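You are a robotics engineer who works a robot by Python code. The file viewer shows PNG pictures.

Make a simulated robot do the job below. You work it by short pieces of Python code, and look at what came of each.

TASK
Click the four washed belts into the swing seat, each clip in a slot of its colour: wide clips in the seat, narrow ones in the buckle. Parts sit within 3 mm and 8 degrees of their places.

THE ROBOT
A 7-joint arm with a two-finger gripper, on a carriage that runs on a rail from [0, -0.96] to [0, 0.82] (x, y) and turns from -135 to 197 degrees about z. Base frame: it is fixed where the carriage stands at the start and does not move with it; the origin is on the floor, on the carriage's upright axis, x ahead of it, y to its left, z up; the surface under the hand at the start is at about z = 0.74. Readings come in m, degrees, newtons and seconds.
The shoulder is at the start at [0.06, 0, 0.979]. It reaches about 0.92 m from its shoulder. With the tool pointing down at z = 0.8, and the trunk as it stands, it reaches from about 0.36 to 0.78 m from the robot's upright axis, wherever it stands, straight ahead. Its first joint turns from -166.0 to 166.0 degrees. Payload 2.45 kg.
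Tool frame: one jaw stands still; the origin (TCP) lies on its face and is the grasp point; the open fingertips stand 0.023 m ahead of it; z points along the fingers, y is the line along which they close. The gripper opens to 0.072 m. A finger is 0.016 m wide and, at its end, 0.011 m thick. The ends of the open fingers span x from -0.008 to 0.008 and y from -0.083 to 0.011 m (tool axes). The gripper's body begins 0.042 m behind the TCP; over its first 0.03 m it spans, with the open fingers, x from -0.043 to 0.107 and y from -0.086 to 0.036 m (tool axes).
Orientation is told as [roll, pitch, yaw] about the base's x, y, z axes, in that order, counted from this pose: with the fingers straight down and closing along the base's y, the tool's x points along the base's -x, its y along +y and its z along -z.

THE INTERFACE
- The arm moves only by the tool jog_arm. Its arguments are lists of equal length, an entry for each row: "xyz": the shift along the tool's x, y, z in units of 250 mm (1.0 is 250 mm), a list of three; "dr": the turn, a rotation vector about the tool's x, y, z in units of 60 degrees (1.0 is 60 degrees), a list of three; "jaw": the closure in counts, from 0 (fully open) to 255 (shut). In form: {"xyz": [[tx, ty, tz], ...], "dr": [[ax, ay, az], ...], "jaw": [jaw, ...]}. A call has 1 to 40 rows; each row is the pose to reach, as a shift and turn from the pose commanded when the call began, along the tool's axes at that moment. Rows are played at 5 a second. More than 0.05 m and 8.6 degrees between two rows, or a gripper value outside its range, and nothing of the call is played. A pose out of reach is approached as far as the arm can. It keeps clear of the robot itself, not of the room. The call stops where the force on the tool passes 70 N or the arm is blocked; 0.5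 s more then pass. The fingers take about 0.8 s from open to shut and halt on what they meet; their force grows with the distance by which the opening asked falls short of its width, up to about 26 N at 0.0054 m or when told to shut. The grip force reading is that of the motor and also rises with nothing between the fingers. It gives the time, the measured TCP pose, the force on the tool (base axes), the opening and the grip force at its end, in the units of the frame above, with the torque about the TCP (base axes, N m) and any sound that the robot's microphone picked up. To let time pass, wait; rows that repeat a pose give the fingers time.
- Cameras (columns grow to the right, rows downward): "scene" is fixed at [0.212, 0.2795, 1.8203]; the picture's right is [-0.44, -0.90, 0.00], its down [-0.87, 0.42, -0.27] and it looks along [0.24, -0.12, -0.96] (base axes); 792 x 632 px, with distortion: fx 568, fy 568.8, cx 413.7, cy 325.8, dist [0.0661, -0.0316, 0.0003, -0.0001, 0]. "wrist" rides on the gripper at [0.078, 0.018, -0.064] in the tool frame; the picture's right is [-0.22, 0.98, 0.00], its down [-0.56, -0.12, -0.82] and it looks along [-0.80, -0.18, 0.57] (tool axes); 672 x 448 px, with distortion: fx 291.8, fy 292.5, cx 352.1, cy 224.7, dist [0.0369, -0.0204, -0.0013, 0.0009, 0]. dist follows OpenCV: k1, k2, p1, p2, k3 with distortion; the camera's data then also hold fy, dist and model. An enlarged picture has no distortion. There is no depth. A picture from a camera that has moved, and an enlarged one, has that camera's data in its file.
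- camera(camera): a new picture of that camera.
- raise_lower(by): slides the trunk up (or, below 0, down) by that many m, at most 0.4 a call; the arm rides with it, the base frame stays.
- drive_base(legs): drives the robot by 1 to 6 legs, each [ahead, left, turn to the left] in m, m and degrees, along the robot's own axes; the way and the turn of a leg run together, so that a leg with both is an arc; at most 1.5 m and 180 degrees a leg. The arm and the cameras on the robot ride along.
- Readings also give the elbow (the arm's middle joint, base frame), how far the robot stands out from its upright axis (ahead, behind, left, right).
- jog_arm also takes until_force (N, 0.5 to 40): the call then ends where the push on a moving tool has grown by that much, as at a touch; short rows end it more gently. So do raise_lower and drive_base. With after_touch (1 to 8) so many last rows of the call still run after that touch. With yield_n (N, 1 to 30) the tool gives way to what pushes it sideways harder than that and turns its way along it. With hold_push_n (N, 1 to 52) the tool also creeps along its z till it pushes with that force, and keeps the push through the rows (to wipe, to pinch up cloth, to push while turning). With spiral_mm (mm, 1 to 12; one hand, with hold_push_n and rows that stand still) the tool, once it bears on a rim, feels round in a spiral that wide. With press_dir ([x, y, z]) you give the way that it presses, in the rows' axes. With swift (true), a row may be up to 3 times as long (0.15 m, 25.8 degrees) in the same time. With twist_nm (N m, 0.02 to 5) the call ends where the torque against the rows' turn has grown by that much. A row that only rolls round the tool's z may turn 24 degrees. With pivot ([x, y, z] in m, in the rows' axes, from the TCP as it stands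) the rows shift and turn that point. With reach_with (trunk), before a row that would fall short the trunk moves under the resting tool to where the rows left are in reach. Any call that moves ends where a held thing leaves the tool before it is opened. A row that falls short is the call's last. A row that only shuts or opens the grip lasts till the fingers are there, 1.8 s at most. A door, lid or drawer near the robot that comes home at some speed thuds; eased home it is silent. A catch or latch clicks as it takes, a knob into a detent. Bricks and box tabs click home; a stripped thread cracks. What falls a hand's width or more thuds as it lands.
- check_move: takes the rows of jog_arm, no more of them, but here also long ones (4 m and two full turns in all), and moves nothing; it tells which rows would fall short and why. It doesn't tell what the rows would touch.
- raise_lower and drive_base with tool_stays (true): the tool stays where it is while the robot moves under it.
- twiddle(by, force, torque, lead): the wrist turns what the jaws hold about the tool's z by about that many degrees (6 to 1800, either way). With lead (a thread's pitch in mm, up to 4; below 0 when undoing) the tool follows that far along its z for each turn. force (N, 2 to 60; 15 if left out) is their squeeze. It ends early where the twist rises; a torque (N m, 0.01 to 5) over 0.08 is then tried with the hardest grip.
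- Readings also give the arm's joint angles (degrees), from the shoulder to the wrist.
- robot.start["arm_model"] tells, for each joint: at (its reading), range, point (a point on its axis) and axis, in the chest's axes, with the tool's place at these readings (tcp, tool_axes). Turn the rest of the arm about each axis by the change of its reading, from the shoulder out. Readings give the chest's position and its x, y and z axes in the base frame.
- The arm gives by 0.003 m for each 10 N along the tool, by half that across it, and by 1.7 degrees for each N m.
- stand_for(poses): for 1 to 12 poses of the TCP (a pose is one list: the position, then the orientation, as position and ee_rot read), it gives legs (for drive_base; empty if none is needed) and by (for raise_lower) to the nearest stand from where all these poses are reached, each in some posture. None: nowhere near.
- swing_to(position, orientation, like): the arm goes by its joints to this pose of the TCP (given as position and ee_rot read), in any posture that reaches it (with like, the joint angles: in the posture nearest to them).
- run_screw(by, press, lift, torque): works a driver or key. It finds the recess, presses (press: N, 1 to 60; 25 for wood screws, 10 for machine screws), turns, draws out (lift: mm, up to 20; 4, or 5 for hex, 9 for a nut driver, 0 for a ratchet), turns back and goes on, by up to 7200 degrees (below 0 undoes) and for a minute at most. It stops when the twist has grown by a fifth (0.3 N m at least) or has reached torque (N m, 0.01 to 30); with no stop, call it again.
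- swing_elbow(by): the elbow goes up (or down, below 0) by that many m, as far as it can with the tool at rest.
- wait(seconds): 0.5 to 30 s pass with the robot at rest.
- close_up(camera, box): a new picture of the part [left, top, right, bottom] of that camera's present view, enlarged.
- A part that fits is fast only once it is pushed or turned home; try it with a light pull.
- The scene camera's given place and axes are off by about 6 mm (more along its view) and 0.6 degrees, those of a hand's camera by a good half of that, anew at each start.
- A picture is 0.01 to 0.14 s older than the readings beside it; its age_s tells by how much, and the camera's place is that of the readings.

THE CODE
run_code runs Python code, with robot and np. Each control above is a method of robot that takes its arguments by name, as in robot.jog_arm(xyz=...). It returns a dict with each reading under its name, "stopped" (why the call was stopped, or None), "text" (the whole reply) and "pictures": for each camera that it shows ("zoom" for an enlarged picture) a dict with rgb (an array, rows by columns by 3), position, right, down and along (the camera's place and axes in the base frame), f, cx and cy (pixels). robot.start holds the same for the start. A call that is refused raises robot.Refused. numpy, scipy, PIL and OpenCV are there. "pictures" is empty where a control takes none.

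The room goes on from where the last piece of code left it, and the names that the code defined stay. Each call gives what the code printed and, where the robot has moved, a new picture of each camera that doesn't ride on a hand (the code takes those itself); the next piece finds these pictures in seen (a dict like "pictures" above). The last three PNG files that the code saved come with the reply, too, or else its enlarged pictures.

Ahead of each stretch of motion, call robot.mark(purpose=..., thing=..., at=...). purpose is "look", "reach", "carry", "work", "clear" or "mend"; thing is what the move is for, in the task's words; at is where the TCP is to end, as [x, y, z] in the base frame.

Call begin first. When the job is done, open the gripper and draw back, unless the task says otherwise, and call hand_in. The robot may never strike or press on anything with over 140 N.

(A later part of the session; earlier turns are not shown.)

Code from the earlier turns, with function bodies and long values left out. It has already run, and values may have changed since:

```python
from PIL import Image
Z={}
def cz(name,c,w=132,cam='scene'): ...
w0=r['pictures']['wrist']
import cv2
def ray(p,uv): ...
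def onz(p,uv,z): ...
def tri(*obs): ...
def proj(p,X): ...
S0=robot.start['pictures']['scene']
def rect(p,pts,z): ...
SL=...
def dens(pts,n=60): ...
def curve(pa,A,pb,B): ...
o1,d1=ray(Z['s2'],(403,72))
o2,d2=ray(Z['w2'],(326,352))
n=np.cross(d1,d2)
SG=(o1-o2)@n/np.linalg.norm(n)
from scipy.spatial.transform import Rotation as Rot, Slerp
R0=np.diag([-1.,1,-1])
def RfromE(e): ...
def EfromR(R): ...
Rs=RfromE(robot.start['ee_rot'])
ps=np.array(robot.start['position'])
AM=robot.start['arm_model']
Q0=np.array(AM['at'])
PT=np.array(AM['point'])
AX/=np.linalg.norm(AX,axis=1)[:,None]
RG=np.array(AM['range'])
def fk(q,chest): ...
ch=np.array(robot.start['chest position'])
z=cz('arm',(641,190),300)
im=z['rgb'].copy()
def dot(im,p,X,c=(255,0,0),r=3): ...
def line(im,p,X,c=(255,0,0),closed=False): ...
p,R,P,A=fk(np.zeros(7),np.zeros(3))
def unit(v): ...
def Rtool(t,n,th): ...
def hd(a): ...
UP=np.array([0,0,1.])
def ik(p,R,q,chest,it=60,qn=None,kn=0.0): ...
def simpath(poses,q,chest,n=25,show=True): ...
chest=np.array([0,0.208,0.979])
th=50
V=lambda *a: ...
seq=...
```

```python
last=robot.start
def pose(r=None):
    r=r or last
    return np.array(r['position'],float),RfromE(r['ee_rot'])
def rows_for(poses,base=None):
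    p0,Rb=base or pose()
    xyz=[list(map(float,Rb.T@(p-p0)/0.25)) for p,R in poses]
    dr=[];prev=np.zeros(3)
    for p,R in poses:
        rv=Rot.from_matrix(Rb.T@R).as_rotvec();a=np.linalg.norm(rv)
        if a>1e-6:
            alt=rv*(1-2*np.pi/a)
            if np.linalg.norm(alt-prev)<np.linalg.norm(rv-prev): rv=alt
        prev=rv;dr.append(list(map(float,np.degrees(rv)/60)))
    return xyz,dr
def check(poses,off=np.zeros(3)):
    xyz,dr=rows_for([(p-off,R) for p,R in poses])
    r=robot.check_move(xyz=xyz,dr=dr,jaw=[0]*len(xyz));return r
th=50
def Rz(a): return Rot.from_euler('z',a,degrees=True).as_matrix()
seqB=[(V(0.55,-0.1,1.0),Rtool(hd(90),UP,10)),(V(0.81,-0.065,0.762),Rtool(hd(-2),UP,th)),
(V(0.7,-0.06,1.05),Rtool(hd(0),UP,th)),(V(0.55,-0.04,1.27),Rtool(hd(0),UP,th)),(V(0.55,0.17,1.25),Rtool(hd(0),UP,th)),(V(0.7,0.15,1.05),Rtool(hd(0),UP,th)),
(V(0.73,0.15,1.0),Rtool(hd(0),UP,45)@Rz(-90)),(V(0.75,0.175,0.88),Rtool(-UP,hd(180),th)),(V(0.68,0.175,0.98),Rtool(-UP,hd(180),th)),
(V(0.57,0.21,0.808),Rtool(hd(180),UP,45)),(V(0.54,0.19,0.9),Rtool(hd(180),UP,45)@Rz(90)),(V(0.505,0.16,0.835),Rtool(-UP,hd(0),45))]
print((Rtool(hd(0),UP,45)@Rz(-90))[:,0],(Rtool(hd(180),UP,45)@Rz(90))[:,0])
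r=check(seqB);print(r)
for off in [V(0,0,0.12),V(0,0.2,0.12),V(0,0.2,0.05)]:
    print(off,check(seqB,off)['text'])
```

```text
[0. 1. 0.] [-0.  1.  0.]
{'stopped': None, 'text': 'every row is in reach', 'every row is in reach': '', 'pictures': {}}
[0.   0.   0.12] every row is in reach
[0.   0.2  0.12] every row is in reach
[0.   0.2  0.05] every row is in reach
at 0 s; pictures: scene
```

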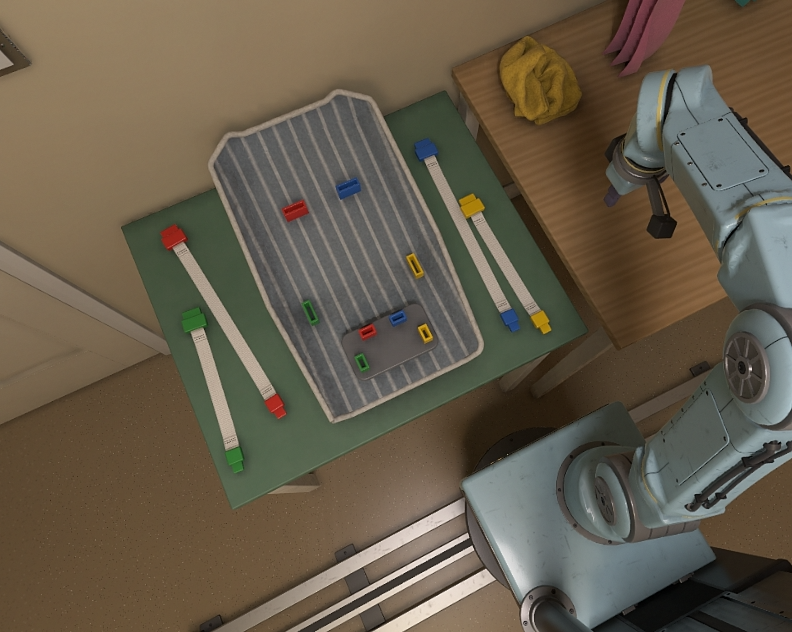

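```python
for chest in [V(0,0,0.979),V(0,0,1.07),V(0,0.2,1.07)]:
    print(chest);simpath([(str(i),p,R) for i,(p,R) in enumerate(seqB)],Q0,chest)
```

```text
[0.    0.    0.979]
0 [  2.  27. -18.  97.   0.  73.  41.] err 0.0001 elbow [ 0.28 -0.02  1.32] wrist [ 0.55  -0.132  1.179]
1 [ -4.  67. -17.  77. 136.  20.  44.] err 0.0001 elbow [0.45 0.02 1.1 ] wrist [ 0.671 -0.06   0.879]
2 [ 27.  30.  29.  98. 124. -10.  50.] err 0.0 elbow [ 0.27 -0.09  1.32] wrist [ 0.561 -0.06   1.167]
3 [ 95.  14. 104.  98. 164. -43.  29.] err 0.0001 elbow [ 0.09 -0.09  1.38] wrist [ 0.411 -0.04   1.387]
4 [ 38.  10.  73.  96. 145. -53.  70.] err 0.002 elbow [ 0.15 -0.02  1.38] wrist [0.411 0.17  1.367]
5 [ 16.  38.  51.  94. 101. -45.  95.] err 0.0 elbow [ 0.33 -0.05  1.28] wrist [0.561 0.15  1.167]
6 [ 17.  50.  58.  88. 102. -53.   1.] err 0.0001 elbow [ 0.38 -0.07  1.23] wrist [0.602 0.15  1.128]
7 [ 13.  64.  58.  83.  94. -57. -85.] err 0.0001 elbow [ 0.43 -0.05  1.14] wrist [0.633 0.175 1.019]
8 [ 18.  50.  63.  95. 104. -60. -82.] err 0.0 elbow [ 0.38 -0.07  1.23] wrist [0.563 0.175 1.119]
9 [   7.   86.   77.   58.  164. -143.  -71.] err 0.1608 elbow [ 0.47 -0.01  1.  ] wrist [0.704 0.208 0.954]
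10 [   4.   61.   52.   63.  164. -139.    7.] err 0.3259 elbow [0.43 0.01 1.16] wrist [0.678 0.208 1.099]
11 [  19.   80.   75.   83.  164. -125.  103.] err 0.3326 elbow [ 0.45 -0.1   1.04] wrist [0.639 0.16  0.973]
[0.   0.   1.07]
0 [  2.  35. -18. 103.  10.  58.  39.] err 0.0001 elbow [ 0.32 -0.02  1.38] wrist [ 0.55  -0.132  1.179]
1 [ -2.  77. -14.  70. 149.  23.  29.] err 0.0001 elbow [0.46 0.   1.12] wrist [ 0.671 -0.06   0.879]
2 [  4.  34.  -4. 104. 136.  13.  34.] err 0.0 elbow [ 0.32 -0.02  1.38] wrist [ 0.561 -0.06   1.167]
3 [ 92.   9.  93. 112. 164. -22.  20.] err 0.0001 elbow [ 0.1  -0.06  1.47] wrist [ 0.411 -0.04   1.387]
4 [ 29.  12.  64. 109. 125. -42.  86.] err 0.0001 elbow [ 0.16 -0.02  1.46] wrist [0.411 0.17  1.367]
5 [ 14.  45.  47. 100.  82. -45. 114.] err 0.0 elbow [ 0.36 -0.05  1.34] wrist [0.561 0.15  1.167]
6 [  9.  50.  39.  92.  88. -39.  15.] err 0.0001 elbow [ 0.39 -0.03  1.31] wrist [0.602 0.15  1.128]
7 [  1.  63.  32.  83.  86. -36. -74.] err 0.0001 elbow [0.44 0.01 1.22] wrist [0.633 0.175 1.019]
8 [  4.  47.  35.  99.  91. -38. -71.] err 0.0 elbow [ 0.38 -0.    1.32] wrist [0.563 0.175 1.119]
9 [   6.  101.   87.   54.  164. -143.  -71.] err 0.0623 elbow [ 0.46 -0.01  0.99] wrist [0.7   0.209 0.939]
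10 [  13.   86.   78.   70.  164. -133.   17.] err 0.1249 elbow [ 0.46 -0.06  1.09] wrist [0.673 0.189 1.039]
11 [  20.   94.   79.   82.  164. -125.  106.] err 0.1209 elbow [ 0.45 -0.1   1.03] wrist [0.634 0.16  0.964]
[0.   0.2  1.07]
0 [ 21.  45. -23.  83.   6.  75.  17.] err 0.0 elbow [0.35 0.08 1.33] wrist [ 0.55  -0.132  1.179]
1 [20. 83. -8. 52. 99. 23. 62.] err 0.0 elbow [0.44 0.06 1.08] wrist [ 0.671 -0.06   0.879]
2 [ 21.  41. -10.  90.  81.  30.  69.] err 0.0 elbow [0.33 0.09 1.35] wrist [ 0.561 -0.06   1.167]
3 [ 15.  11. -22. 100.  43.  45.  98.] err 0.0 elbow [0.16 0.16 1.46] wrist [ 0.411 -0.04   1.387]
4 [ -9.   1. -14. 115.  12.  17. 157.] err 0.0 elbow [0.1  0.2  1.48] wrist [0.411 0.17  1.367]
5 [ 23.  36.  25. 104.  43. -13. 131.] err 0.0 elbow [0.31 0.11 1.38] wrist [0.561 0.15  1.167]
6 [10. 42.  7. 96.  1. -4. 85.] err 0.0001 elbow [0.36 0.15 1.34] wrist [0.602 0.15  1.128]
7 [ -1.  56.  -6.  89. -39.  -9.  45.] err 0.0001 elbow [0.42 0.2  1.26] wrist [0.633 0.175 1.019]
8 [ -1.  39.  -5. 106. -41.  -7.  44.] err 0.0 elbow [0.35 0.2  1.36] wrist [0.563 0.175 1.119]
9 [ 10.  74.  21.  67. -50. 106. -20.] err 0.0 elbow [0.46 0.15 1.15] wrist [0.698 0.21  0.936]
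10 [  1.  59.   0.  80. -33. 104.  57.] err 0.0001 elbow [0.43 0.19 1.25] wrist [0.668 0.19  1.028]
11 [-13.  66. -27.  87.  -9.  93. 131.] err 0.0001 elbow [0.44 0.27 1.2 ] wrist [0.633 0.16  0.963]
at 0 s; pictures: none, as the robot has not moved
```

```python
robot.mark(purpose='reach',thing='blue belt, wide clip',at=[0.807,-0.066,0.762])
last=robot.drive_base(legs=[[0,0.21,0]]);print(last['text'])
last=robot.raise_lower(by=0.08);print(last['text'])
r=robot.camera(camera='scene');S1=r['pictures']['scene'];print({k:v for k,v in S1.items() if k!='rgb'})
w1=robot.camera(camera='wrist')['pictures']['wrist'];Image.fromarray(w1['rgb']).save('w.png')
```

```text
time_s: 1.8
position: [0.4429, 0.06, 1.0864]
ee_rot: [0.0, 0.1, -0.1]
ft_force: [-0.1, -0.1, -0.9]
moment: [-0.04, 0.03, 0.01]
finger_gap: 0.0721
finger_force: 0.1
joint angles: [15.4, 9.2, -6.8, 106.6, -20.1, 75.7, -43.9]
elbow: [0.1601, 0.1762, 1.373]
trunk travel left (down, up): [-0.462, 0.128]
robot x, y, heading: [-0.0002, 0.2059, -0.1]
stands out: [0.507, 0.228, 0.82, 1.38]
chest position: [0.0002, 0.2099, 0.9792]
chest axes: [[1.0, -0.0014, 0.0], [0.0014, 1.0, -0.0001], [0.0, 0.0001, 1.0]]
time_s: 3.4
position: [0.4423, 0.061, 1.1654]
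ee_rot: [0.0, 0.1, -0.1]
ft_force: [-0.7, -0.3, 0.9]
moment: [0.04, -0.02, 0.0]
finger_gap: 0.0721
finger_force: 0.1
joint angles: [15.6, 9.2, -6.6, 106.7, -20.1, 75.6, -43.8]
elbow: [0.1582, 0.1791, 1.4541]
trunk travel left (down, up): [-0.542, 0.048]
robot x, y, heading: [0.0011, 0.2116, -0.1]
stands out: [0.507, 0.228, 0.82, 1.381]
chest position: [0.0001, 0.2108, 1.0596]
chest axes: [[1.0, -0.0014, 0.0], [0.0014, 1.0, 0.0], [0.0, 0.0, 1.0]]
{'position': array([0.212 , 0.2795, 1.8203]), 'right': array([-0.4351, -0.9004,  0.    ]), 'down': array([-0.8667,  0.4188, -0.271 ]), 'along': array([ 0.244 , -0.1179, -0.9626]), 'f': 568.0, 'cx': 413.7, 'cy': 325.8, 'fy': 568.8, 'dist': array([ 0.0661, -0.0316,  0.0003, -0.0001,  0.    ]), 'model': 'radial', 'age_s': 0.025}
at 3 s; pictures: scene, w.png
```

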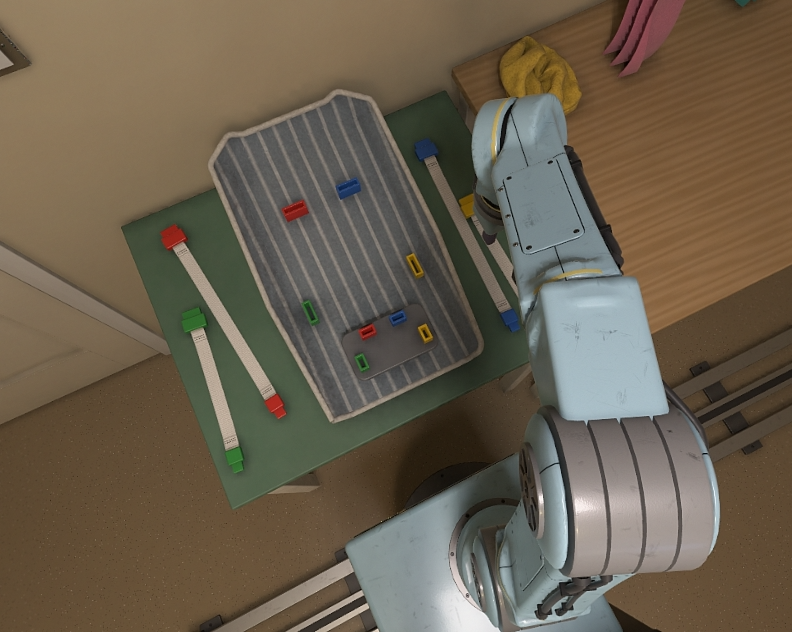

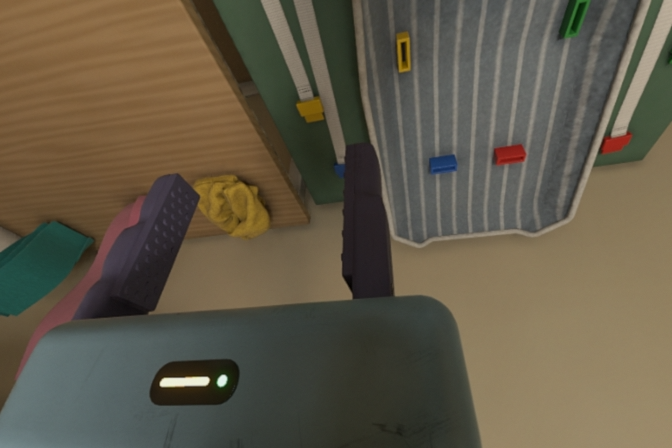

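```python
for k in ['w1','w2','w3','w4','w5']: Z[k]['tool']=pose(robot.start)
w0['tool']=pose(robot.start);w1['tool']=pose()
def cz(name,c,w=132,cam='scene'):
    W,H=(792,632) if cam=='scene' else (672,448)
    h=w*H/W
    x0=float(np.clip(c[0]-w/2,0,W-w));y0=float(np.clip(c[1]-h/2,0,H-h))
    r=robot.close_up(camera=cam,box=[x0,y0,min(W,x0+w),min(H,y0+h)])
    Z[name]=r['pictures']['zoom']
    if cam=='wrist': Z[name]['tool']=pose()
    return Z[name]
cz('x1',(404,52),112,'wrist');cz('x2',(477,160),112,'wrist');cz('x3',(575,30),112,'wrist')
```

```text
at 3 s; pictures: 031_zoom.png, 032_zoom.png, 033_zoom.png
```

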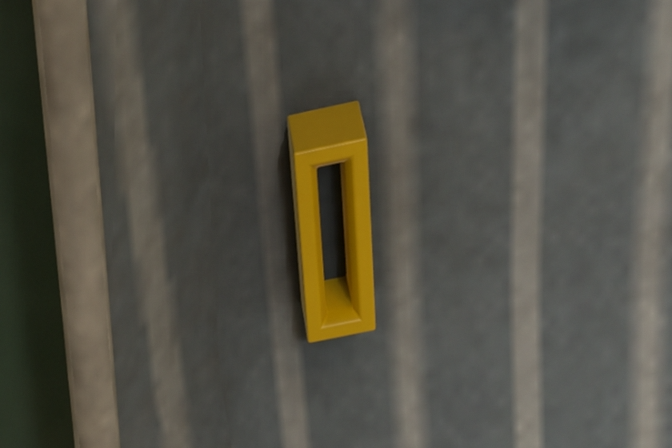

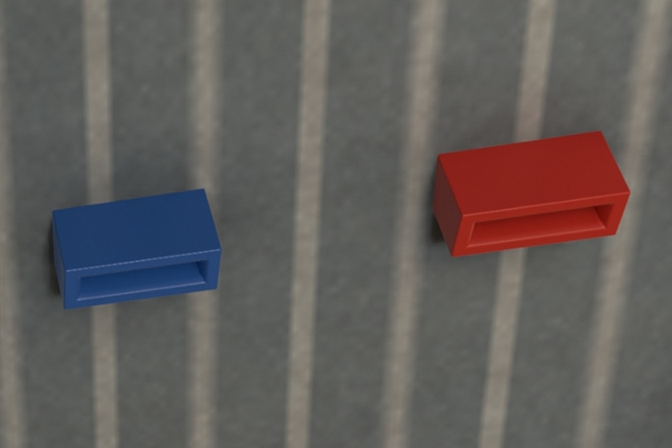

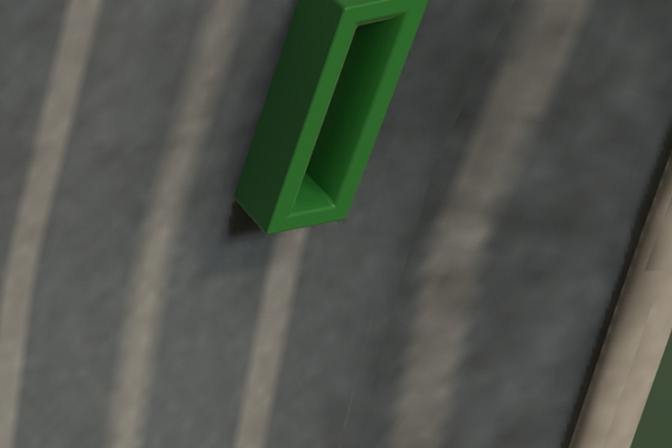

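```python
OBS=[]
def ob(pic,name,pts):
    for i,q in (pts.items() if isinstance(pts,dict) else enumerate(pts)):
        if q is not None: OBS.append((pic,name,i,q))
for k,(n,pts,z) in SL.items(): ob(n,k,pts)
ob('w2','Yw',[(326,352),(237,368),(335,132),(436,113)])
ob('w3','Bw',[(335,266),(139,289),(165,246),(368,222)])
ob('x1','Yw',[(375,330),(308,342),(295,153),(367,138)])
ob('x2','Bw',[(217,289),(64,308),(65,270),(221,249)])
ob('x2','Rw',[(616,234),(453,256),(463,215),(630,192)])
ob('x3','Gw',[(346,219),(269,233),(345,7),None])
from scipy.interpolate import CubicSpline, PchipInterpolator
from scipy.spatial.transform import RotationSpline
JAW=0
def gap2jaw(g): return int(round(np.clip(255*(1-g/0.072),0,255)))
def plan(wps,v=0.2,w=38,start=None,ramp=3,ref=np.zeros(3)):
    W=[start or pose()]+list(wps)
    Pp=np.array([p+R@ref for p,R in W]);RR=Rot.from_matrix(np.array([R for p,R in W]))
    seg=[max(np.linalg.norm(Pp[i+1]-Pp[i])/v,np.degrees((RR[i].inv()*RR[i+1]).magnitude())/w,1e-3) for i in range(len(W)-1)]
    T=np.r_[0,np.cumsum(seg)]
    cp=PchipInterpolator(T,Pp)
    Qs=RR.as_quat()
    for i in range(1,len(Qs)):
        if Qs[i]@Qs[i-1]<0: Qs[i]*=-1
    cq=PchipInterpolator(T,Qs) if len(W)>2 else None
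    cr=(lambda t:Rot.from_quat(cq(t))) if cq is not None else Slerp(T,RR)
    t=np.linspace(0,T[-1],400);P=cp(t);Q=cr(t)
    d=np.maximum(np.linalg.norm(np.diff(P,axis=0),axis=1)/v,np.degrees((Q[:-1].inv()*Q[1:]).magnitude())/w)+1e-9
    S=np.r_[0,np.cumsum(d)]
    n=1
    while True:
        k=np.arange(n)+0.5;sp=np.minimum(1,np.minimum(k,n-k)/ramp) if ramp else np.ones(n)
        if sp.sum()*0.2>=S[-1]: break
        n+=1
    s=np.cumsum(sp)/sp.sum()*S[-1];tt=np.clip(np.interp(s,S,t),0,T[-1])
    Rm=cr(tt).as_matrix()
    return [(cp(a)-R@ref,R) for a,R in zip(tt,Rm)]
CMD=None
def brief(r):
    print('t',r['time_s'],'pos',r['position'],'rot',r['ee_rot'],'F',r['ft_force'],'M',r['moment'],'gap',r['finger_gap'],r['finger_force'],'q',r['joint angles'],'elb',r['elbow'],'stopped',r['stopped'])
    known=('time_s','position','ee_rot','ft_force','moment','finger_gap','finger_force','joint angles','elbow','trunk travel','robot x, y','stands out','chest ')
    for l in r['text'].split('\n'):
        if not l.startswith(known): print('   >>',l)
def play(path,jaw=None,**kw):
    global last,JAW,CMD
    n=len(path)
    if jaw is None: js=[JAW]*n
    elif np.isscalar(jaw): js=[int(jaw)]*n
    else: js=[int(j) for j in jaw]
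    for i in range(0,n,40):
        xyz,dr=rows_for(path[i:i+40],CMD or pose())
        last=robot.jog_arm(xyz=xyz,dr=dr,jaw=js[i:i+40],**kw);JAW=js[i:i+40][-1]
        brief(last)
        p,R=pose();pe,Re=path[i:i+40][-1]
        print('   err mm',((p-pe)*1000).round(1),'deg',np.degrees(Rot.from_matrix(R@Re.T).as_rotvec()).round(2))
        CMD=None if (last['stopped'] or kw.get('hold_push_n') or kw.get('yield_n')) else (pe,Re)
        if last['stopped']: break
    return last
def go(wps,jaw=None,v=0.2,w=38,ramp=3,ref=np.zeros(3),**kw):
    return play(plan(wps,v,w,CMD or pose(),ramp,ref),jaw,**kw)
def wpic(name):
    Z[name]=robot.camera(camera='wrist')['pictures']['wrist'];Z[name]['tool']=pose();return Z[name]
def save(*names):
    for n in names: Image.fromarray(Z[n]['rgb']).save(n+'.png')
def grasp_pose(C,t,n,width,th,clear=0.002,t0=0.0065,hmin=0.0015):
    # C: middle of the clip body's underside
    R=Rtool(t,n,th)
    tip=C+unit(t)*t0+unit(n)*(hmin+0.008*np.sin(np.radians(th)))+R[:,1]*(width/2+clear)
    return tip-0.023*R[:,2],R
def simrows(path):
    q=np.array(last['joint angles']);ch=np.array(last['chest position'])
    for i,(p,R) in enumerate(path):
        q,e=ik(p,R,q,ch,25)
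        if i%4==0 or i==len(path)-1: print(i,p.round(3),q.round(0),round(e,4),fk(q,ch)[2][3].round(2))
pg,Rg=grasp_pose(V(0.820,-0.0425,0.74),hd(-2),UP,0.044,50,0.004)
path=plan([(V(0.6,-0.03,1.03),Rtool(hd(0),UP,25)@Rz(-90)),(pg+V(-0.015,0,0.05),Rg)])
print(len(path));simrows(path);print(check(path)['text'])
play(path,gap2jaw(0.058))
wpic('y0');u=proj(Z['y0'],V(0.828,-0.043,0.75))[0];cz('y1',u,170,'wrist');save('y0','y1')
```

```text
28
0 [0.444 0.06  1.164] [ 16.   9.  -7. 107. -20.  75. -43.] 0.0 [0.16 0.18 1.45]
4 [0.477 0.034 1.14 ] [ 17.  14. -10. 106.  -9.  64. -23.] 0.0 [0.18 0.17 1.45]
8 [0.523 0.004 1.101] [ 16.  20. -14. 105.   6.  50.  -0.] 0.0 [0.23 0.15 1.43]
12 [ 0.583 -0.024  1.046] [ 17.  31. -15. 100.  24.  39.  19.] 0.0 [0.29 0.13 1.39]
16 [ 0.655 -0.046  0.973] [ 20.  44. -12.  91.  46.  32.  33.] 0.0 [0.35 0.1  1.33]
20 [ 0.716 -0.059  0.905] [23. 56. -7. 81. 66. 27. 46.] 0.0 [0.39 0.07 1.26]
24 [ 0.772 -0.067  0.838] [25. 69. -1. 68. 87. 21. 55.] 0.0 [0.42 0.04 1.17]
27 [ 0.793 -0.068  0.812] [25. 74.  1. 62. 96. 20. 58.] 0.0 [0.42 0.04 1.13]
every row is in reach
t 9.4 pos [0.7943, -0.0688, 0.8128] rot [0.2, 50.2, 178.2] F [0.2, 0.1, -0.1] M [-0.03, 0.0, 0.01] gap 0.0578 0.0 q [25.2, 74.0, 1.1, 61.7, 95.8, 19.7, 57.6] elb [0.4217, 0.0379, 1.1341] stopped None
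   >> joints allow a turn about the tool's z of: [110.0, -240.0]
   err mm [ 1.3 -0.7  0.4] deg [-0.13 -0.2   0.05]
at 9 s; pictures: scene, y0.png, y1.png
```

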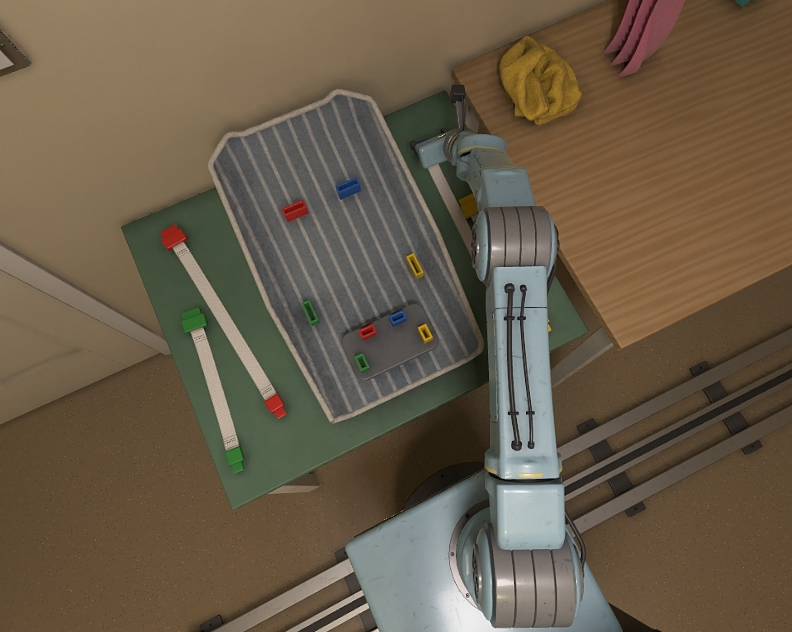

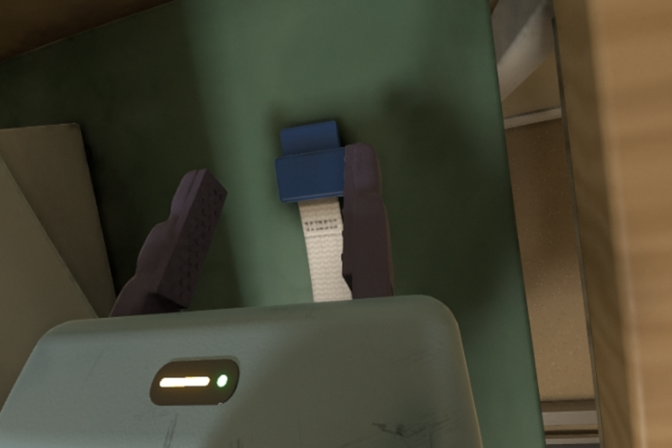

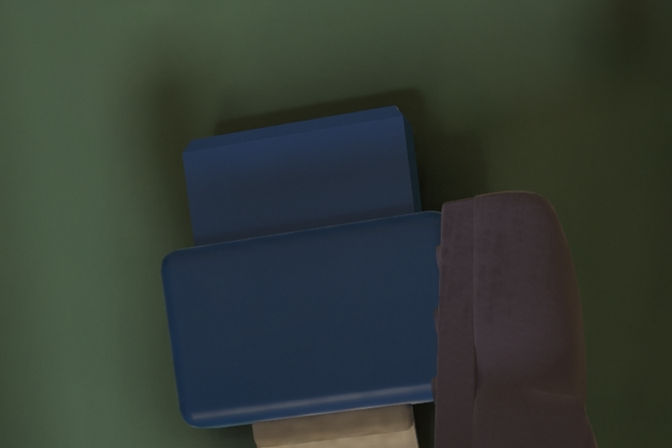

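```python
from scipy.optimize import least_squares
FREE=[('c','bt0',(180,99)),('c','bt1',(267,65)),('w1','bt0',(406,407)),('w1','bt1',(328,415)),('y1','bt0',(183,153)),('y1','bt1',(404,119)),
('c','yt0',(447,431)),('c','yt1',(533,394)),('w1','yt0',(366,123)),('w1','yt1',(268,139))]
TIPS=[('w5',(0.008,0,0.023),(514,66)),('w5',(0.008,-0.072,0.023),(200,118)),('w5',(-0.008,-0.072,0.023),(241,162))]
CAL=np.zeros(12)
def cor(p,cal=None):
    if isinstance(p,str): p=Z[p]
    cal=CAL if cal is None else cal
    q=dict(p)
    if 'tool' in p:
        R=p['tool'][1];dp=R@cal[0:3];dR=Rot.from_rotvec(R@cal[3:6]).as_matrix()
    else: dp=cal[6:9];dR=Rot.from_rotvec(cal[9:12]).as_matrix()
    q['position']=np.array(p['position'])+dp
    for k in ('right','down','along'): q[k]=dR@np.array(p[k])
    return q
SN=list(SL)
def corners(k,s,dim):
    L=dim[0] if k[1]=='w' else dim[1];Wd=dim[2]
    a,b=(L/2,Wd/2) if k[0] in 'YG' else (Wd/2,L/2)
    return s[:3]+np.array([[a,b,0],[a,-b,0],[-a,-b,0],[-a,b,0]])@Rz(np.degrees(s[3])).T
def ba(show=True):
    global CAL,SLOT,DIM,FP
    names=sorted({n for _,n,_ in FREE})
    x0=np.r_[np.zeros(12),[0.0433,0.0275,0.0155],np.concatenate([np.r_[rect(Z[SL[k][0]],SL[k][1],SL[k][2])[0],0] for k in SN]),np.concatenate([tri(*[(Z[p],uv) for p,m,uv in FREE if m==n])[0] for n in names])]
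    def res(x,det=False):
        cal=x[:12];dim=x[12:15];S=x[15:47].reshape(8,4);F=x[47:].reshape(-1,3);r=[];cc={}
        def e(p,X,uv,extra=0.0002):
            if p not in cc: cc[p]=cor(p,cal)
            c=cc[p];d=(X-c['position'])@c['along'];sg=np.hypot(1.5,c['f']*np.hypot(extra/d,0.0006 if 'tool' in c else 0))
            return (proj(c,X)[0]-uv)/sg
        for p,k,i,uv in OBS: r.append(e(p,corners(k,S[SN.index(k)],dim)[i],uv))
        for p,n,uv in FREE: r.append(e(p,F[names.index(n)],uv,0.0004))
        for p,X,uv in TIPS: r.append(e(p,Z[p]['tool'][0]+Z[p]['tool'][1]@np.array(X),uv,0.0005))
        if det: return r
        r+=[cal[0:3]/0.003,cal[3:6]/0.006,cal[6:9]/0.007,cal[9:12]/0.01]
        r+=[np.array([S[0,2]-S[1,2],S[2,2]-S[3,2],S[4,2]-S[5,2],S[4,2]-S[6,2],S[4,2]-S[7,2]])/0.0003,(S[1:,3]-S[0,3])/0.005,np.array([S[4,2]-0.81])/0.02]
        return np.concatenate(r)
    o=least_squares(res,x0,loss='soft_l1',x_scale=0.001);x=o.x
    sd=np.sqrt(np.diag(np.linalg.inv(o.jac.T@o.jac)))
    CAL=x[:12];DIM=x[12:15];SLOT={k:x[15+4*i:19+4*i] for i,k in enumerate(SN)};FP={n:x[47+3*i:50+3*i] for i,n in enumerate(names)}
    print('cal',CAL,'\nsd',sd[:12],'dim',DIM)
    for i,k in enumerate(SN): print(k,SLOT[k],sd[15+4*i:18+4*i])
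    print(FP);r=np.array(res(x,True));print('rms',np.sqrt((r**2).mean()),'worst',[( (OBS+FREE+TIPS)[i][:3],r[i].round(1)) for i in np.argsort(-np.abs(r).max(1))[:4]])
ba()
for z in (0.751,0.753,0.755): print(z,[onz(cor('y1'),q,z) for q in [(161,256),(182,420),(300,231),(310,409)]])
cz('y2',(310,190),112,'wrist')
im=np.clip(Z['y2']['rgb'].astype(float)*1.8,0,255).astype(np.uint8);Image.fromarray(im).save('y2.png')
Image.fromarray(Z['d']['rgb'][290:480,390:590]).resize((1000,950),Image.BICUBIC).save('dd.png')
```

```text
cal [-0.0003 -0.     -0.0005  0.0028 -0.0005 -0.0058 -0.0027  0.0031  0.0008  0.0054 -0.0005 -0.0075] 
sd [0.0008 0.0012 0.0009 0.0025 0.0026 0.0022 0.0045 0.0051 0.003  0.0041 0.0041 0.0031] dim [0.0438 0.0281 0.0158]
Yw [ 0.5785  0.1046  0.7962 -0.0088] [0.001  0.0006 0.001 ]
Gw [ 0.581   0.3231  0.7962 -0.0038] [0.0013 0.0008 0.0011]
Bw [ 0.758   0.1573  0.8522 -0.0109] [0.0009 0.0008 0.0013]
Rw [ 0.7594  0.2668  0.8522 -0.0099] [0.0011 0.0008 0.0013]
Bn [ 0.4961  0.1806  0.8041 -0.0099] [0.0047 0.0018 0.0163]
Rn [ 0.4965  0.243   0.8041 -0.0087] [0.0048 0.001  0.0163]
Yn [ 0.4464  0.148   0.8041 -0.0091] [0.0039 0.0023 0.0163]
Gn [ 0.4478  0.2766  0.8041 -0.0081] [0.004  0.0009 0.0163]
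{'bt0': array([ 0.8407, -0.023 ,  0.7522]), 'bt1': array([ 0.8384, -0.0565,  0.7533]), 'yt0': array([ 0.6815, -0.0475,  0.7529]), 'yt1': array([ 0.6817, -0.0813,  0.7517])}
rms 0.6127733729740454 worst [(('s3', 'Gw', 3), array([-1.8,  2.4])), (('s2', 'Bn', 3), array([0.3, 1.7])), (('w5', (0.008, 0, 0.023), (514, 66)), array([-1.7, -0.4])), (('s3', 'Gw', 1), array([ 0.9, -1.7]))]
0.751 [array([ 0.8272, -0.0164,  0.751 ]), array([ 0.8028, -0.015 ,  0.751 ]), array([ 0.8267, -0.0381,  0.751 ]), array([ 0.8012, -0.0349,  0.751 ])]
0.753 [array([ 0.8268, -0.0173,  0.753 ]), array([ 0.8027, -0.0159,  0.753 ]), array([ 0.8263, -0.0386,  0.753 ]), array([ 0.8011, -0.0356,  0.753 ])]
0.755 [array([ 0.8263, -0.0181,  0.755 ]), array([ 0.8026, -0.0168,  0.755 ]), array([ 0.8259, -0.0392,  0.755 ]), array([ 0.801 , -0.0362,  0.755 ])]
at 9 s; pictures: y2.png, dd.png
```

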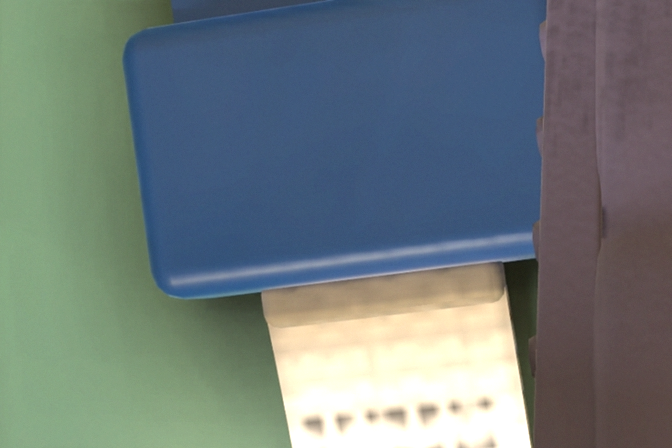

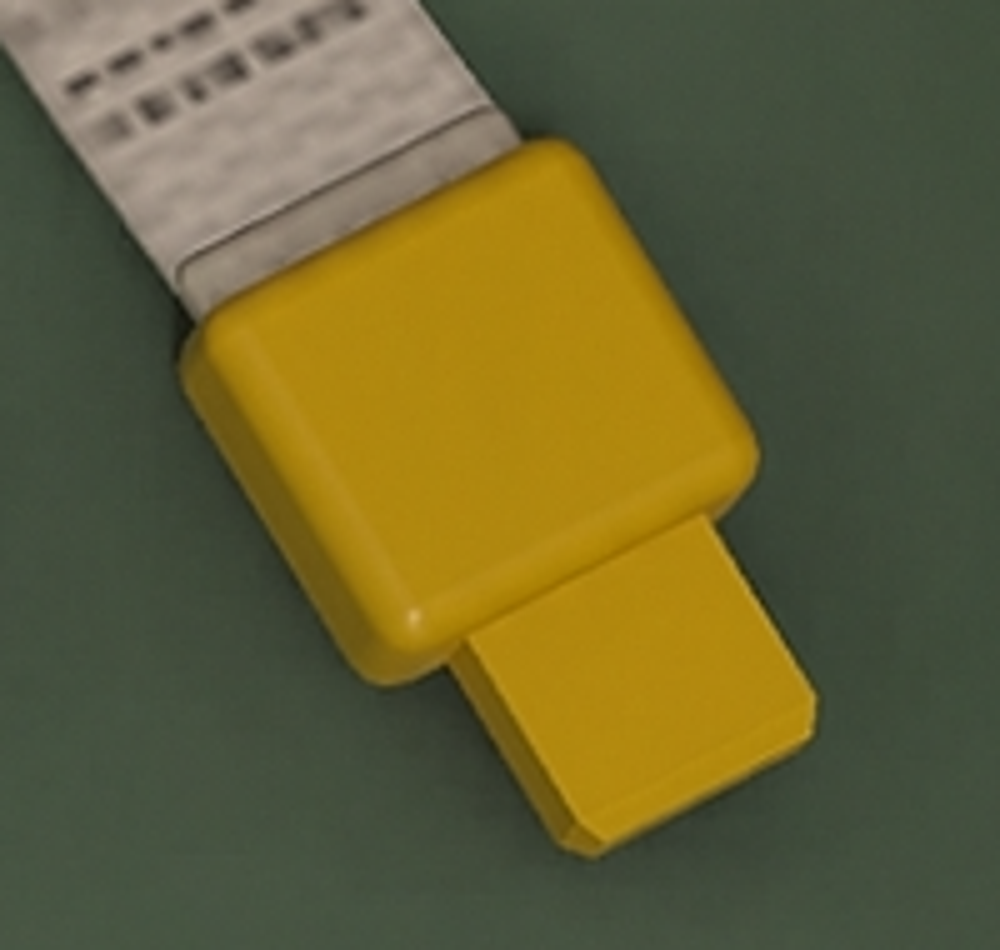

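```python
CMD=None
pg,Rg=grasp_pose(V(0.814,-0.0385,0.741),hd(-3),UP,0.044,50,0.003,hmin=0.002)
go([(pg,Rg)],v=0.08,ramp=2)
wpic('g0');cz('g1',(280,185),220,'wrist');save('g1')
```

```text
t 11.0 pos [0.8015, -0.0622, 0.7656] rot [-0.1, 49.8, 177.2] F [0.9, 0.0, -0.5] M [-0.01, 0.02, 0.02] gap 0.0578 0.1 q [24.3, 80.4, 1.3, 55.7, 98.4, 18.2, 56.8] elb [0.4315, 0.041, 1.0895] stopped None
   >> joints allow a turn about the tool's z of: [200.0, -270.0]
   err mm [-0.1  0.7  1.7] deg [0.07 0.2  0.28]
at 11 s; pictures: scene, g1.png
```

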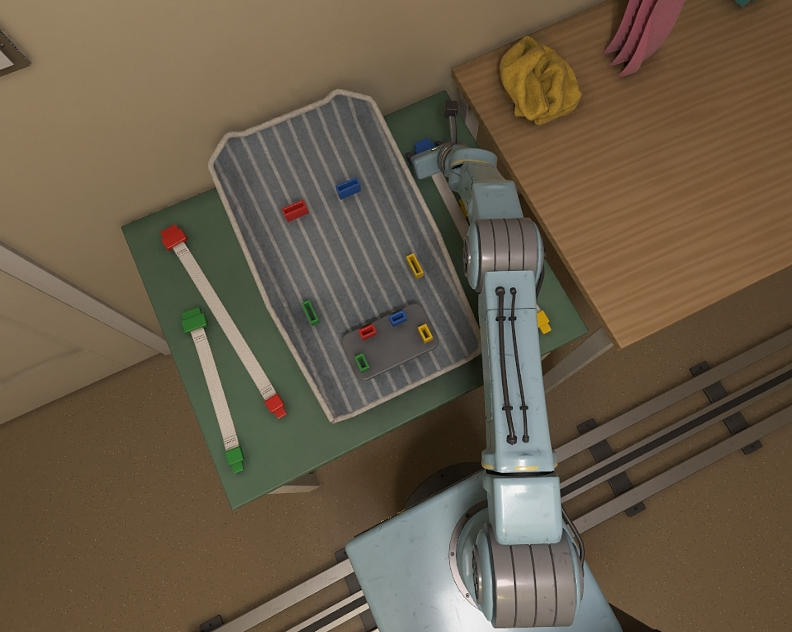

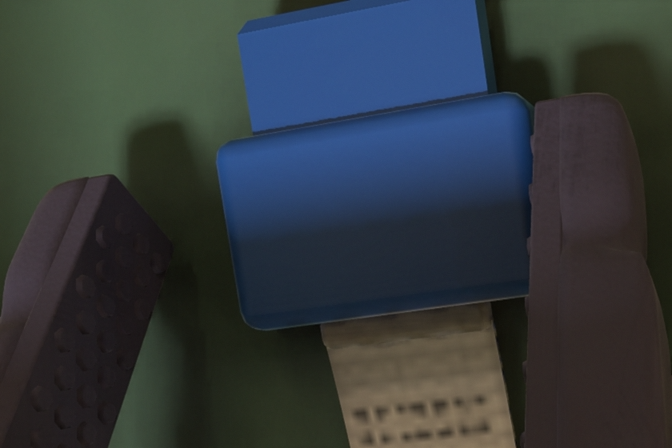

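```python
p,R=CMD
play([(p+V(0,0.001,-0.001),R)]*2,255)
wpic('g0');cz('g1',(280,175),220,'wrist');save('g1')
```

```text
t 12.1 pos [0.8006, -0.0627, 0.7624] rot [-0.1, 49.8, 177.2] F [-0.1, 0.3, 0.0] M [0.0, 0.01, 0.01] gap 0.0436 25.6 q [24.3, 80.6, 1.3, 55.6, 98.5, 18.2, 56.7] elb [0.4299, 0.0431, 1.0871] stopped None
   >> joints allow a turn about the tool's z of: [200.0, -270.0]
   err mm [-1.  -0.8 -0.5] deg [0.07 0.2  0.28]
at 12 s; pictures: scene, g1.png
```

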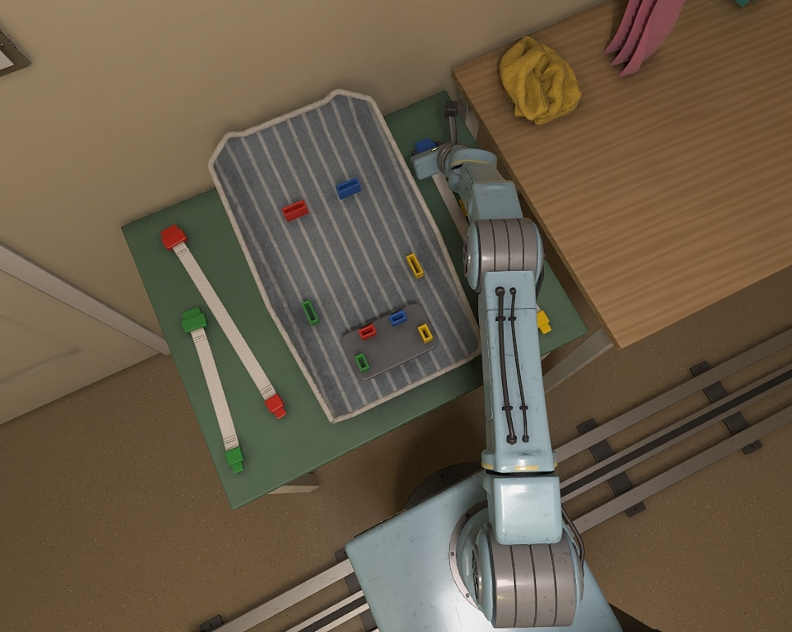

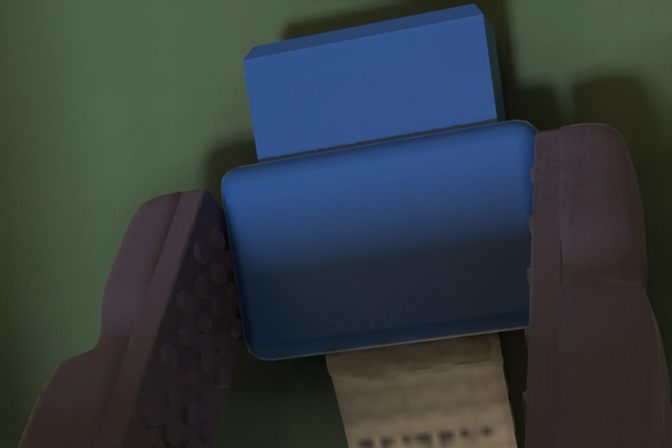

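```python
def camR(p): return np.stack([p['right'],p['down'],p['along']],1)
for k in ['w1','x1','y0','g1']:
    p=Z[k];t,R=p['tool'];print(k,R.T@(p['position']-t),(R.T@camR(p)).T.ravel())
c=cor('g1');t,R=pose()
for z in (0.750,0.752,0.754):
    P=np.array([onz(c,q,z) for q in [(244,59),(483,14),(498,122),(258,160),(253,47),(475,4)]]);print(z,P,np.linalg.norm(P[0]-P[1]),np.linalg.norm(P[4]-P[5]))
for z in (0.753,0.755,0.757):
    P=np.array([onz(c,q,z) for q in [(224,200),(243,335),(380,141),(390,346)]]);print(z,P)
print(tri((cor('y1'),(183,153)),(cor('c'),(180,99)),(cor('w1'),(406,407))))
```

```text
w1 [ 0.0802  0.0192 -0.065 ] [-0.2171  0.9762 -0.0002 -0.5584 -0.1243 -0.8203 -0.8007 -0.178   0.572 ]
x1 [ 0.0801  0.0175 -0.0634] [-0.2164  0.9763  0.001  -0.5586 -0.123  -0.8203 -0.8006 -0.178   0.572 ]
y0 [ 0.0789  0.0165 -0.0658] [-0.2168  0.9763  0.0027 -0.5612 -0.1223 -0.8186 -0.7988 -0.1789  0.5744]
g1 [ 0.0793  0.0158 -0.0658] [-0.2186  0.9758 -0.0038 -0.559  -0.1284 -0.8192 -0.7998 -0.177   0.5736]
0.75 [[ 0.8408 -0.0239  0.75  ]
 [ 0.8388 -0.057   0.75  ]
 [ 0.8252 -0.0563  0.75  ]
 [ 0.8274 -0.0229  0.75  ]
 [ 0.842  -0.0255  0.75  ]
 [ 0.8403 -0.0562  0.75  ]] 0.033159170668624637 0.03076659049542279
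0.752 [[ 0.8401 -0.0248  0.752 ]
 [ 0.8382 -0.0574  0.752 ]
 [ 0.8248 -0.0567  0.752 ]
 [ 0.827  -0.0239  0.752 ]
 [ 0.8413 -0.0264  0.752 ]
 [ 0.8396 -0.0566  0.752 ]] 0.03258477743412665 0.030233642262014093
0.754 [[ 0.8394 -0.0258  0.754 ]
 [ 0.8375 -0.0577  0.754 ]
 [ 0.8244 -0.0571  0.754 ]
 [ 0.8265 -0.0248  0.754 ]
 [ 0.8405 -0.0273  0.754 ]
 [ 0.8389 -0.057   0.754 ]] 0.032010384199628664 0.029700694028605402
0.753 [[ 0.8226 -0.0185  0.753 ]
 [ 0.8046 -0.0171  0.753 ]
 [ 0.8256 -0.0413  0.753 ]
 [ 0.7995 -0.0372  0.753 ]]
0.755 [[ 0.8222 -0.0195  0.755 ]
 [ 0.8046 -0.0182  0.755 ]
 [ 0.8251 -0.0419  0.755 ]
 [ 0.7996 -0.0379  0.755 ]]
0.757 [[ 0.8218 -0.0206  0.757 ]
 [ 0.8045 -0.0193  0.757 ]
 [ 0.8247 -0.0426  0.757 ]
 [ 0.7996 -0.0386  0.757 ]]
(array([ 0.8406, -0.023 ,  0.7523]), [0.0002, 0.0002, 0.0002])
at 12 s; pictures: none, as the robot has not moved
```

```python
MM=Rot.from_matrix(np.array([Z[k]['tool'][1].T@camR(Z[k]) for k in ['w1','x1','y0','g1']])).mean().as_matrix();print(MM.T)
def campose(p):
    R=Rot.from_matrix(camR(p)@MM.T).as_matrix();return np.array(p['position'])-R@V(0.078,0.018,-0.064),R
for k in Z:
    if 'tool' in Z[k]: Z[k]['read']=Z[k]['tool'];Z[k]['tool']=campose(Z[k])
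for k in ['w1','x1','y0','g1']: print(k,Z[k]['tool'][0],EfromR(Z[k]['tool'][1]),Z[k]['read'][0],EfromR(Z[k]['read'][1]))
print(fk(np.array(last['joint angles']),np.array(last['chest position']))[0])
for i in range(2): print(campose(robot.camera(camera='wrist')['pictures']['wrist'])[0])
ba()
```

```text
[[-0.2172  0.9761 -0.0001]
 [-0.5593 -0.1245 -0.8196]
 [-0.8    -0.178   0.573 ]]
w1 [ 0.4399 -0.1491  1.0865] [-0.0093  0.0325  0.0065] [ 0.442  -0.1503  1.0854] [0.  0.1 0. ]
x1 [0.4402 0.0604 1.1649] [-0.0729  0.0465 -0.0526] [0.4423 0.061  1.1654] [ 0.   0.1 -0.1]
y0 [ 0.7937 -0.0672  0.8147] [  0.0996  50.3272 178.2442] [ 0.7943 -0.0688  0.8128] [  0.2  50.2 178.2]
g1 [ 0.8003 -0.0606  0.7645] [  0.0199  49.7936 177.0733] [ 0.8006 -0.0627  0.7624] [ -0.1  49.8 177.2]
[ 0.8016 -0.0608  0.7634]
[ 0.8003 -0.0606  0.7645]
[ 0.8003 -0.0606  0.7645]
cal [ 0.001   0.0005 -0.0003  0.0032 -0.0036 -0.0044 -0.0053  0.0031  0.0005  0.0057 -0.0032 -0.0082] 
sd [0.0009 0.001  0.0009 0.0022 0.0028 0.002  0.0049 0.0052 0.0032 0.0041 0.0044 0.0032] dim [0.0438 0.0281 0.0158]
Yw [ 0.5785  0.1046  0.7966 -0.0097] [0.001  0.0006 0.0011]
Gw [ 0.5814  0.3231  0.7967 -0.0045] [0.0013 0.0007 0.0011]
Bw [ 0.7581  0.1571  0.8531 -0.0118] [0.001  0.0007 0.0014]
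Rw [ 0.7596  0.2667  0.853  -0.0108] [0.0011 0.0008 0.0014]
Bn [ 0.4963  0.1806  0.8041 -0.0107] [0.0048 0.0018 0.0163]
Rn [ 0.4967  0.243   0.8041 -0.0096] [0.0048 0.001  0.0163]
Yn [ 0.4466  0.1481  0.8041 -0.01  ] [0.004  0.0023 0.0163]
Gn [ 0.448   0.2767  0.8041 -0.0089] [0.0041 0.0009 0.0163]
{'bt0': array([ 0.8412, -0.0233,  0.753 ]), 'bt1': array([ 0.8389, -0.0568,  0.7541]), 'yt0': array([ 0.6816, -0.0476,  0.7536]), 'yt1': array([ 0.6818, -0.0814,  0.7523])}
rms 0.6042432984106241 worst [(('s3', 'Gw', 3), array([-1.8,  2.3])), (('s3', 'Gw', 1), array([ 1. , -1.7])), (('s2', 'Bn', 3), array([0.3, 1.7])), (('s2', 'Bn', 1), array([-0.4, -1.6]))]
at 12 s; pictures: none, as the robot has not moved
```

```python
def clipR(t,n): t=unit(t);n=unit(n);return np.stack([t,np.cross(n,t),n],1)
def sync():
    global CMD
    CMD=campose(robot.camera(camera='wrist')['pictures']['wrist']);return CMD
def wpic(name):
    Z[name]=robot.camera(camera='wrist')['pictures']['wrist'];Z[name]['tool']=campose(Z[name]);return Z[name]
def cz(name,c,w=132,cam='scene'):
    W,H=(792,632) if cam=='scene' else (672,448)
    if len(c)==3: c=proj(cor(S0 if cam=='scene' else wpic('_')),np.array(c))[0]
    h=w*H/W
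    x0=float(np.clip(c[0]-w/2,0,W-w));y0=float(np.clip(c[1]-h/2,0,H-h))
    r=robot.close_up(camera=cam,box=[x0,y0,min(W,x0+w),min(H,y0+h)])
    Z[name]=r['pictures']['zoom']
    if cam=='wrist': Z[name]['tool']=campose(Z[name])
    return Z[name]
def pose(r=None): return campose(robot.camera(camera='wrist')['pictures']['wrist'])
def sethold(S,t,n):
    global HP,HR
    p,R=pose();HP=R.T@(S-p);HR=R.T@clipR(t,n);print('held',HP,'theta',np.degrees(np.arctan2(HR[2,0],HR[0,0])))
def tool_for(S,t,n):
    R=clipR(t,n)@HR.T;return np.array(S,float)-R@HP,R
def clip_now():
    p,R=pose();return p+R@HP,R@HR
sync();sethold(V(0.8258,-0.0402,0.748),hd(-2.93),UP)
wps=[tool_for(V(0.815,-0.038,0.83),hd(-3),UP),tool_for(V(0.765,-0.035,0.94),hd(-2),UP),tool_for(V(0.64,-0.03,1.07),hd(0),UP),tool_for(V(0.51,-0.02,1.15),hd(0),UP),
     tool_for(V(0.495,-0.01,1.25),hd(0),UP),tool_for(V(0.53,0.08,1.285),hd(0),UP),tool_for(V(0.575,0.18,1.25),hd(0),UP)]
path=plan(wps,v=0.16,start=CMD,ramp=4,ref=HP);print(len(path));simrows(path);print(check(path)['text'])
robot.mark(purpose='carry',thing='blue belt, wide clip',at=[0.745,0.179,0.878])
play(path)
wpic('h0');cz('h1',(400,240),300);save('h0','h1')
```

```text
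held [ 0.0032 -0.0217  0.0293] theta 49.79360756599777
32
0 [ 0.8   -0.06   0.768] [ 24.  80.   1.  57. 100.  18.  55.] 0.0 [0.43 0.04 1.09]
4 [ 0.787 -0.058  0.856] [25. 68.  2. 68. 97. 18. 58.] 0.0001 [0.41 0.05 1.18]
8 [ 0.733 -0.056  0.967] [27. 51.  2. 84. 91. 20. 61.] 0.0 [0.36 0.06 1.29]
12 [ 0.65  -0.053  1.057] [31. 35.  1. 99. 82. 25. 64.] 0.0 [0.29 0.08 1.37]
16 [ 0.546 -0.048  1.122] [ 36.  19.  -1. 114.  75.  32.  65.] 0.0 [0.2  0.11 1.43]
20 [ 0.476 -0.038  1.212] [ 38.   5.  -5. 115.  52.  41.  82.] 0.0 [0.12 0.16 1.46]
24 [0.491 0.024 1.296] [ 32.  -2.  -1. 108.  32.  43. 110.] 0.0 [0.08 0.2  1.47]
28 [0.538 0.131 1.284] [ 25.  -1.  11. 110.  18.  29. 141.] 0.0 [0.09 0.21 1.47]
31 [0.551 0.158 1.267] [ 23.   0.  14. 111.  13.  23. 151.] 0.0001 [0.1  0.2  1.47]
every row is in reach
t 19.0 pos [0.5509, 0.1568, 1.2643] rot [-0.1, 49.9, 179.9] F [0.1, 0.0, 0.0] M [0.01, 0.01, -0.02] gap 0.0436 26.1 q [19.4, 0.3, 10.9, 111.1, 13.3, 23.4, 150.4] elb [0.1, 0.2053, 1.4664] stopped None
   >> joints allow a turn about the tool's z of: [20.0, -320.0]
   err mm [ 0.  -1.  -0.6] deg [ 0.   -0.13  0.  ]
at 20 s; pictures: scene, h0.png, h1.png
```

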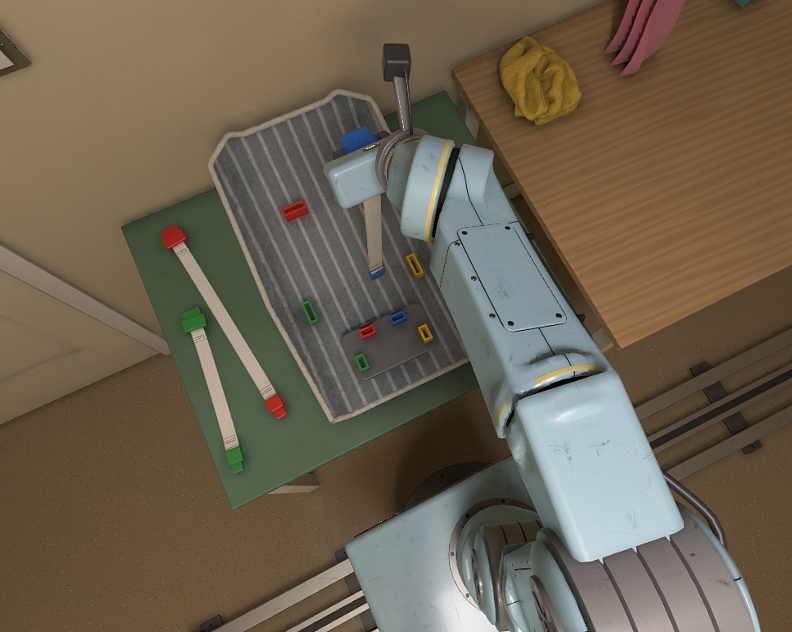

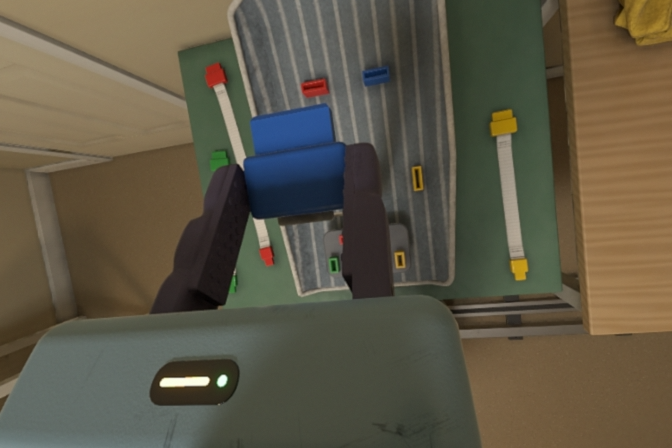

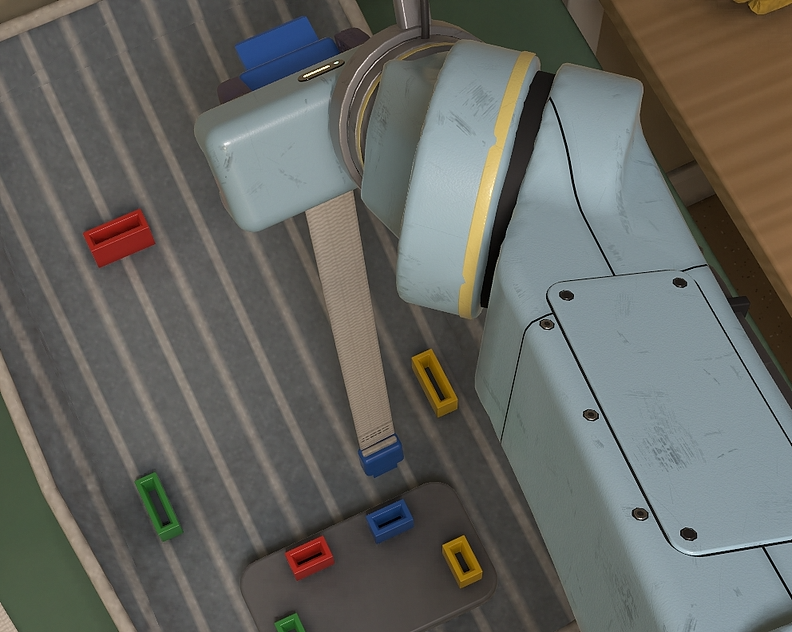

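```python
for z in (0.83,0.84,0.85): print(onz(cor('h1'),(386,473),z),onz(cor('h1'),(379,447),z+0.04))
cz('h2',(367,255),112,'wrist');cz('h3',(345,82),112,'wrist');cz('h4',(462,150),140,'wrist')
```

```text
[0.5181 0.1715 0.83  ] [0.524  0.1723 0.87  ]
[0.5149 0.1727 0.84  ] [0.5207 0.1734 0.88  ]
[0.5118 0.1738 0.85  ] [0.5174 0.1746 0.89  ]
at 25 s; pictures: 059_zoom.png, 060_zoom.png, 061_zoom.png
```

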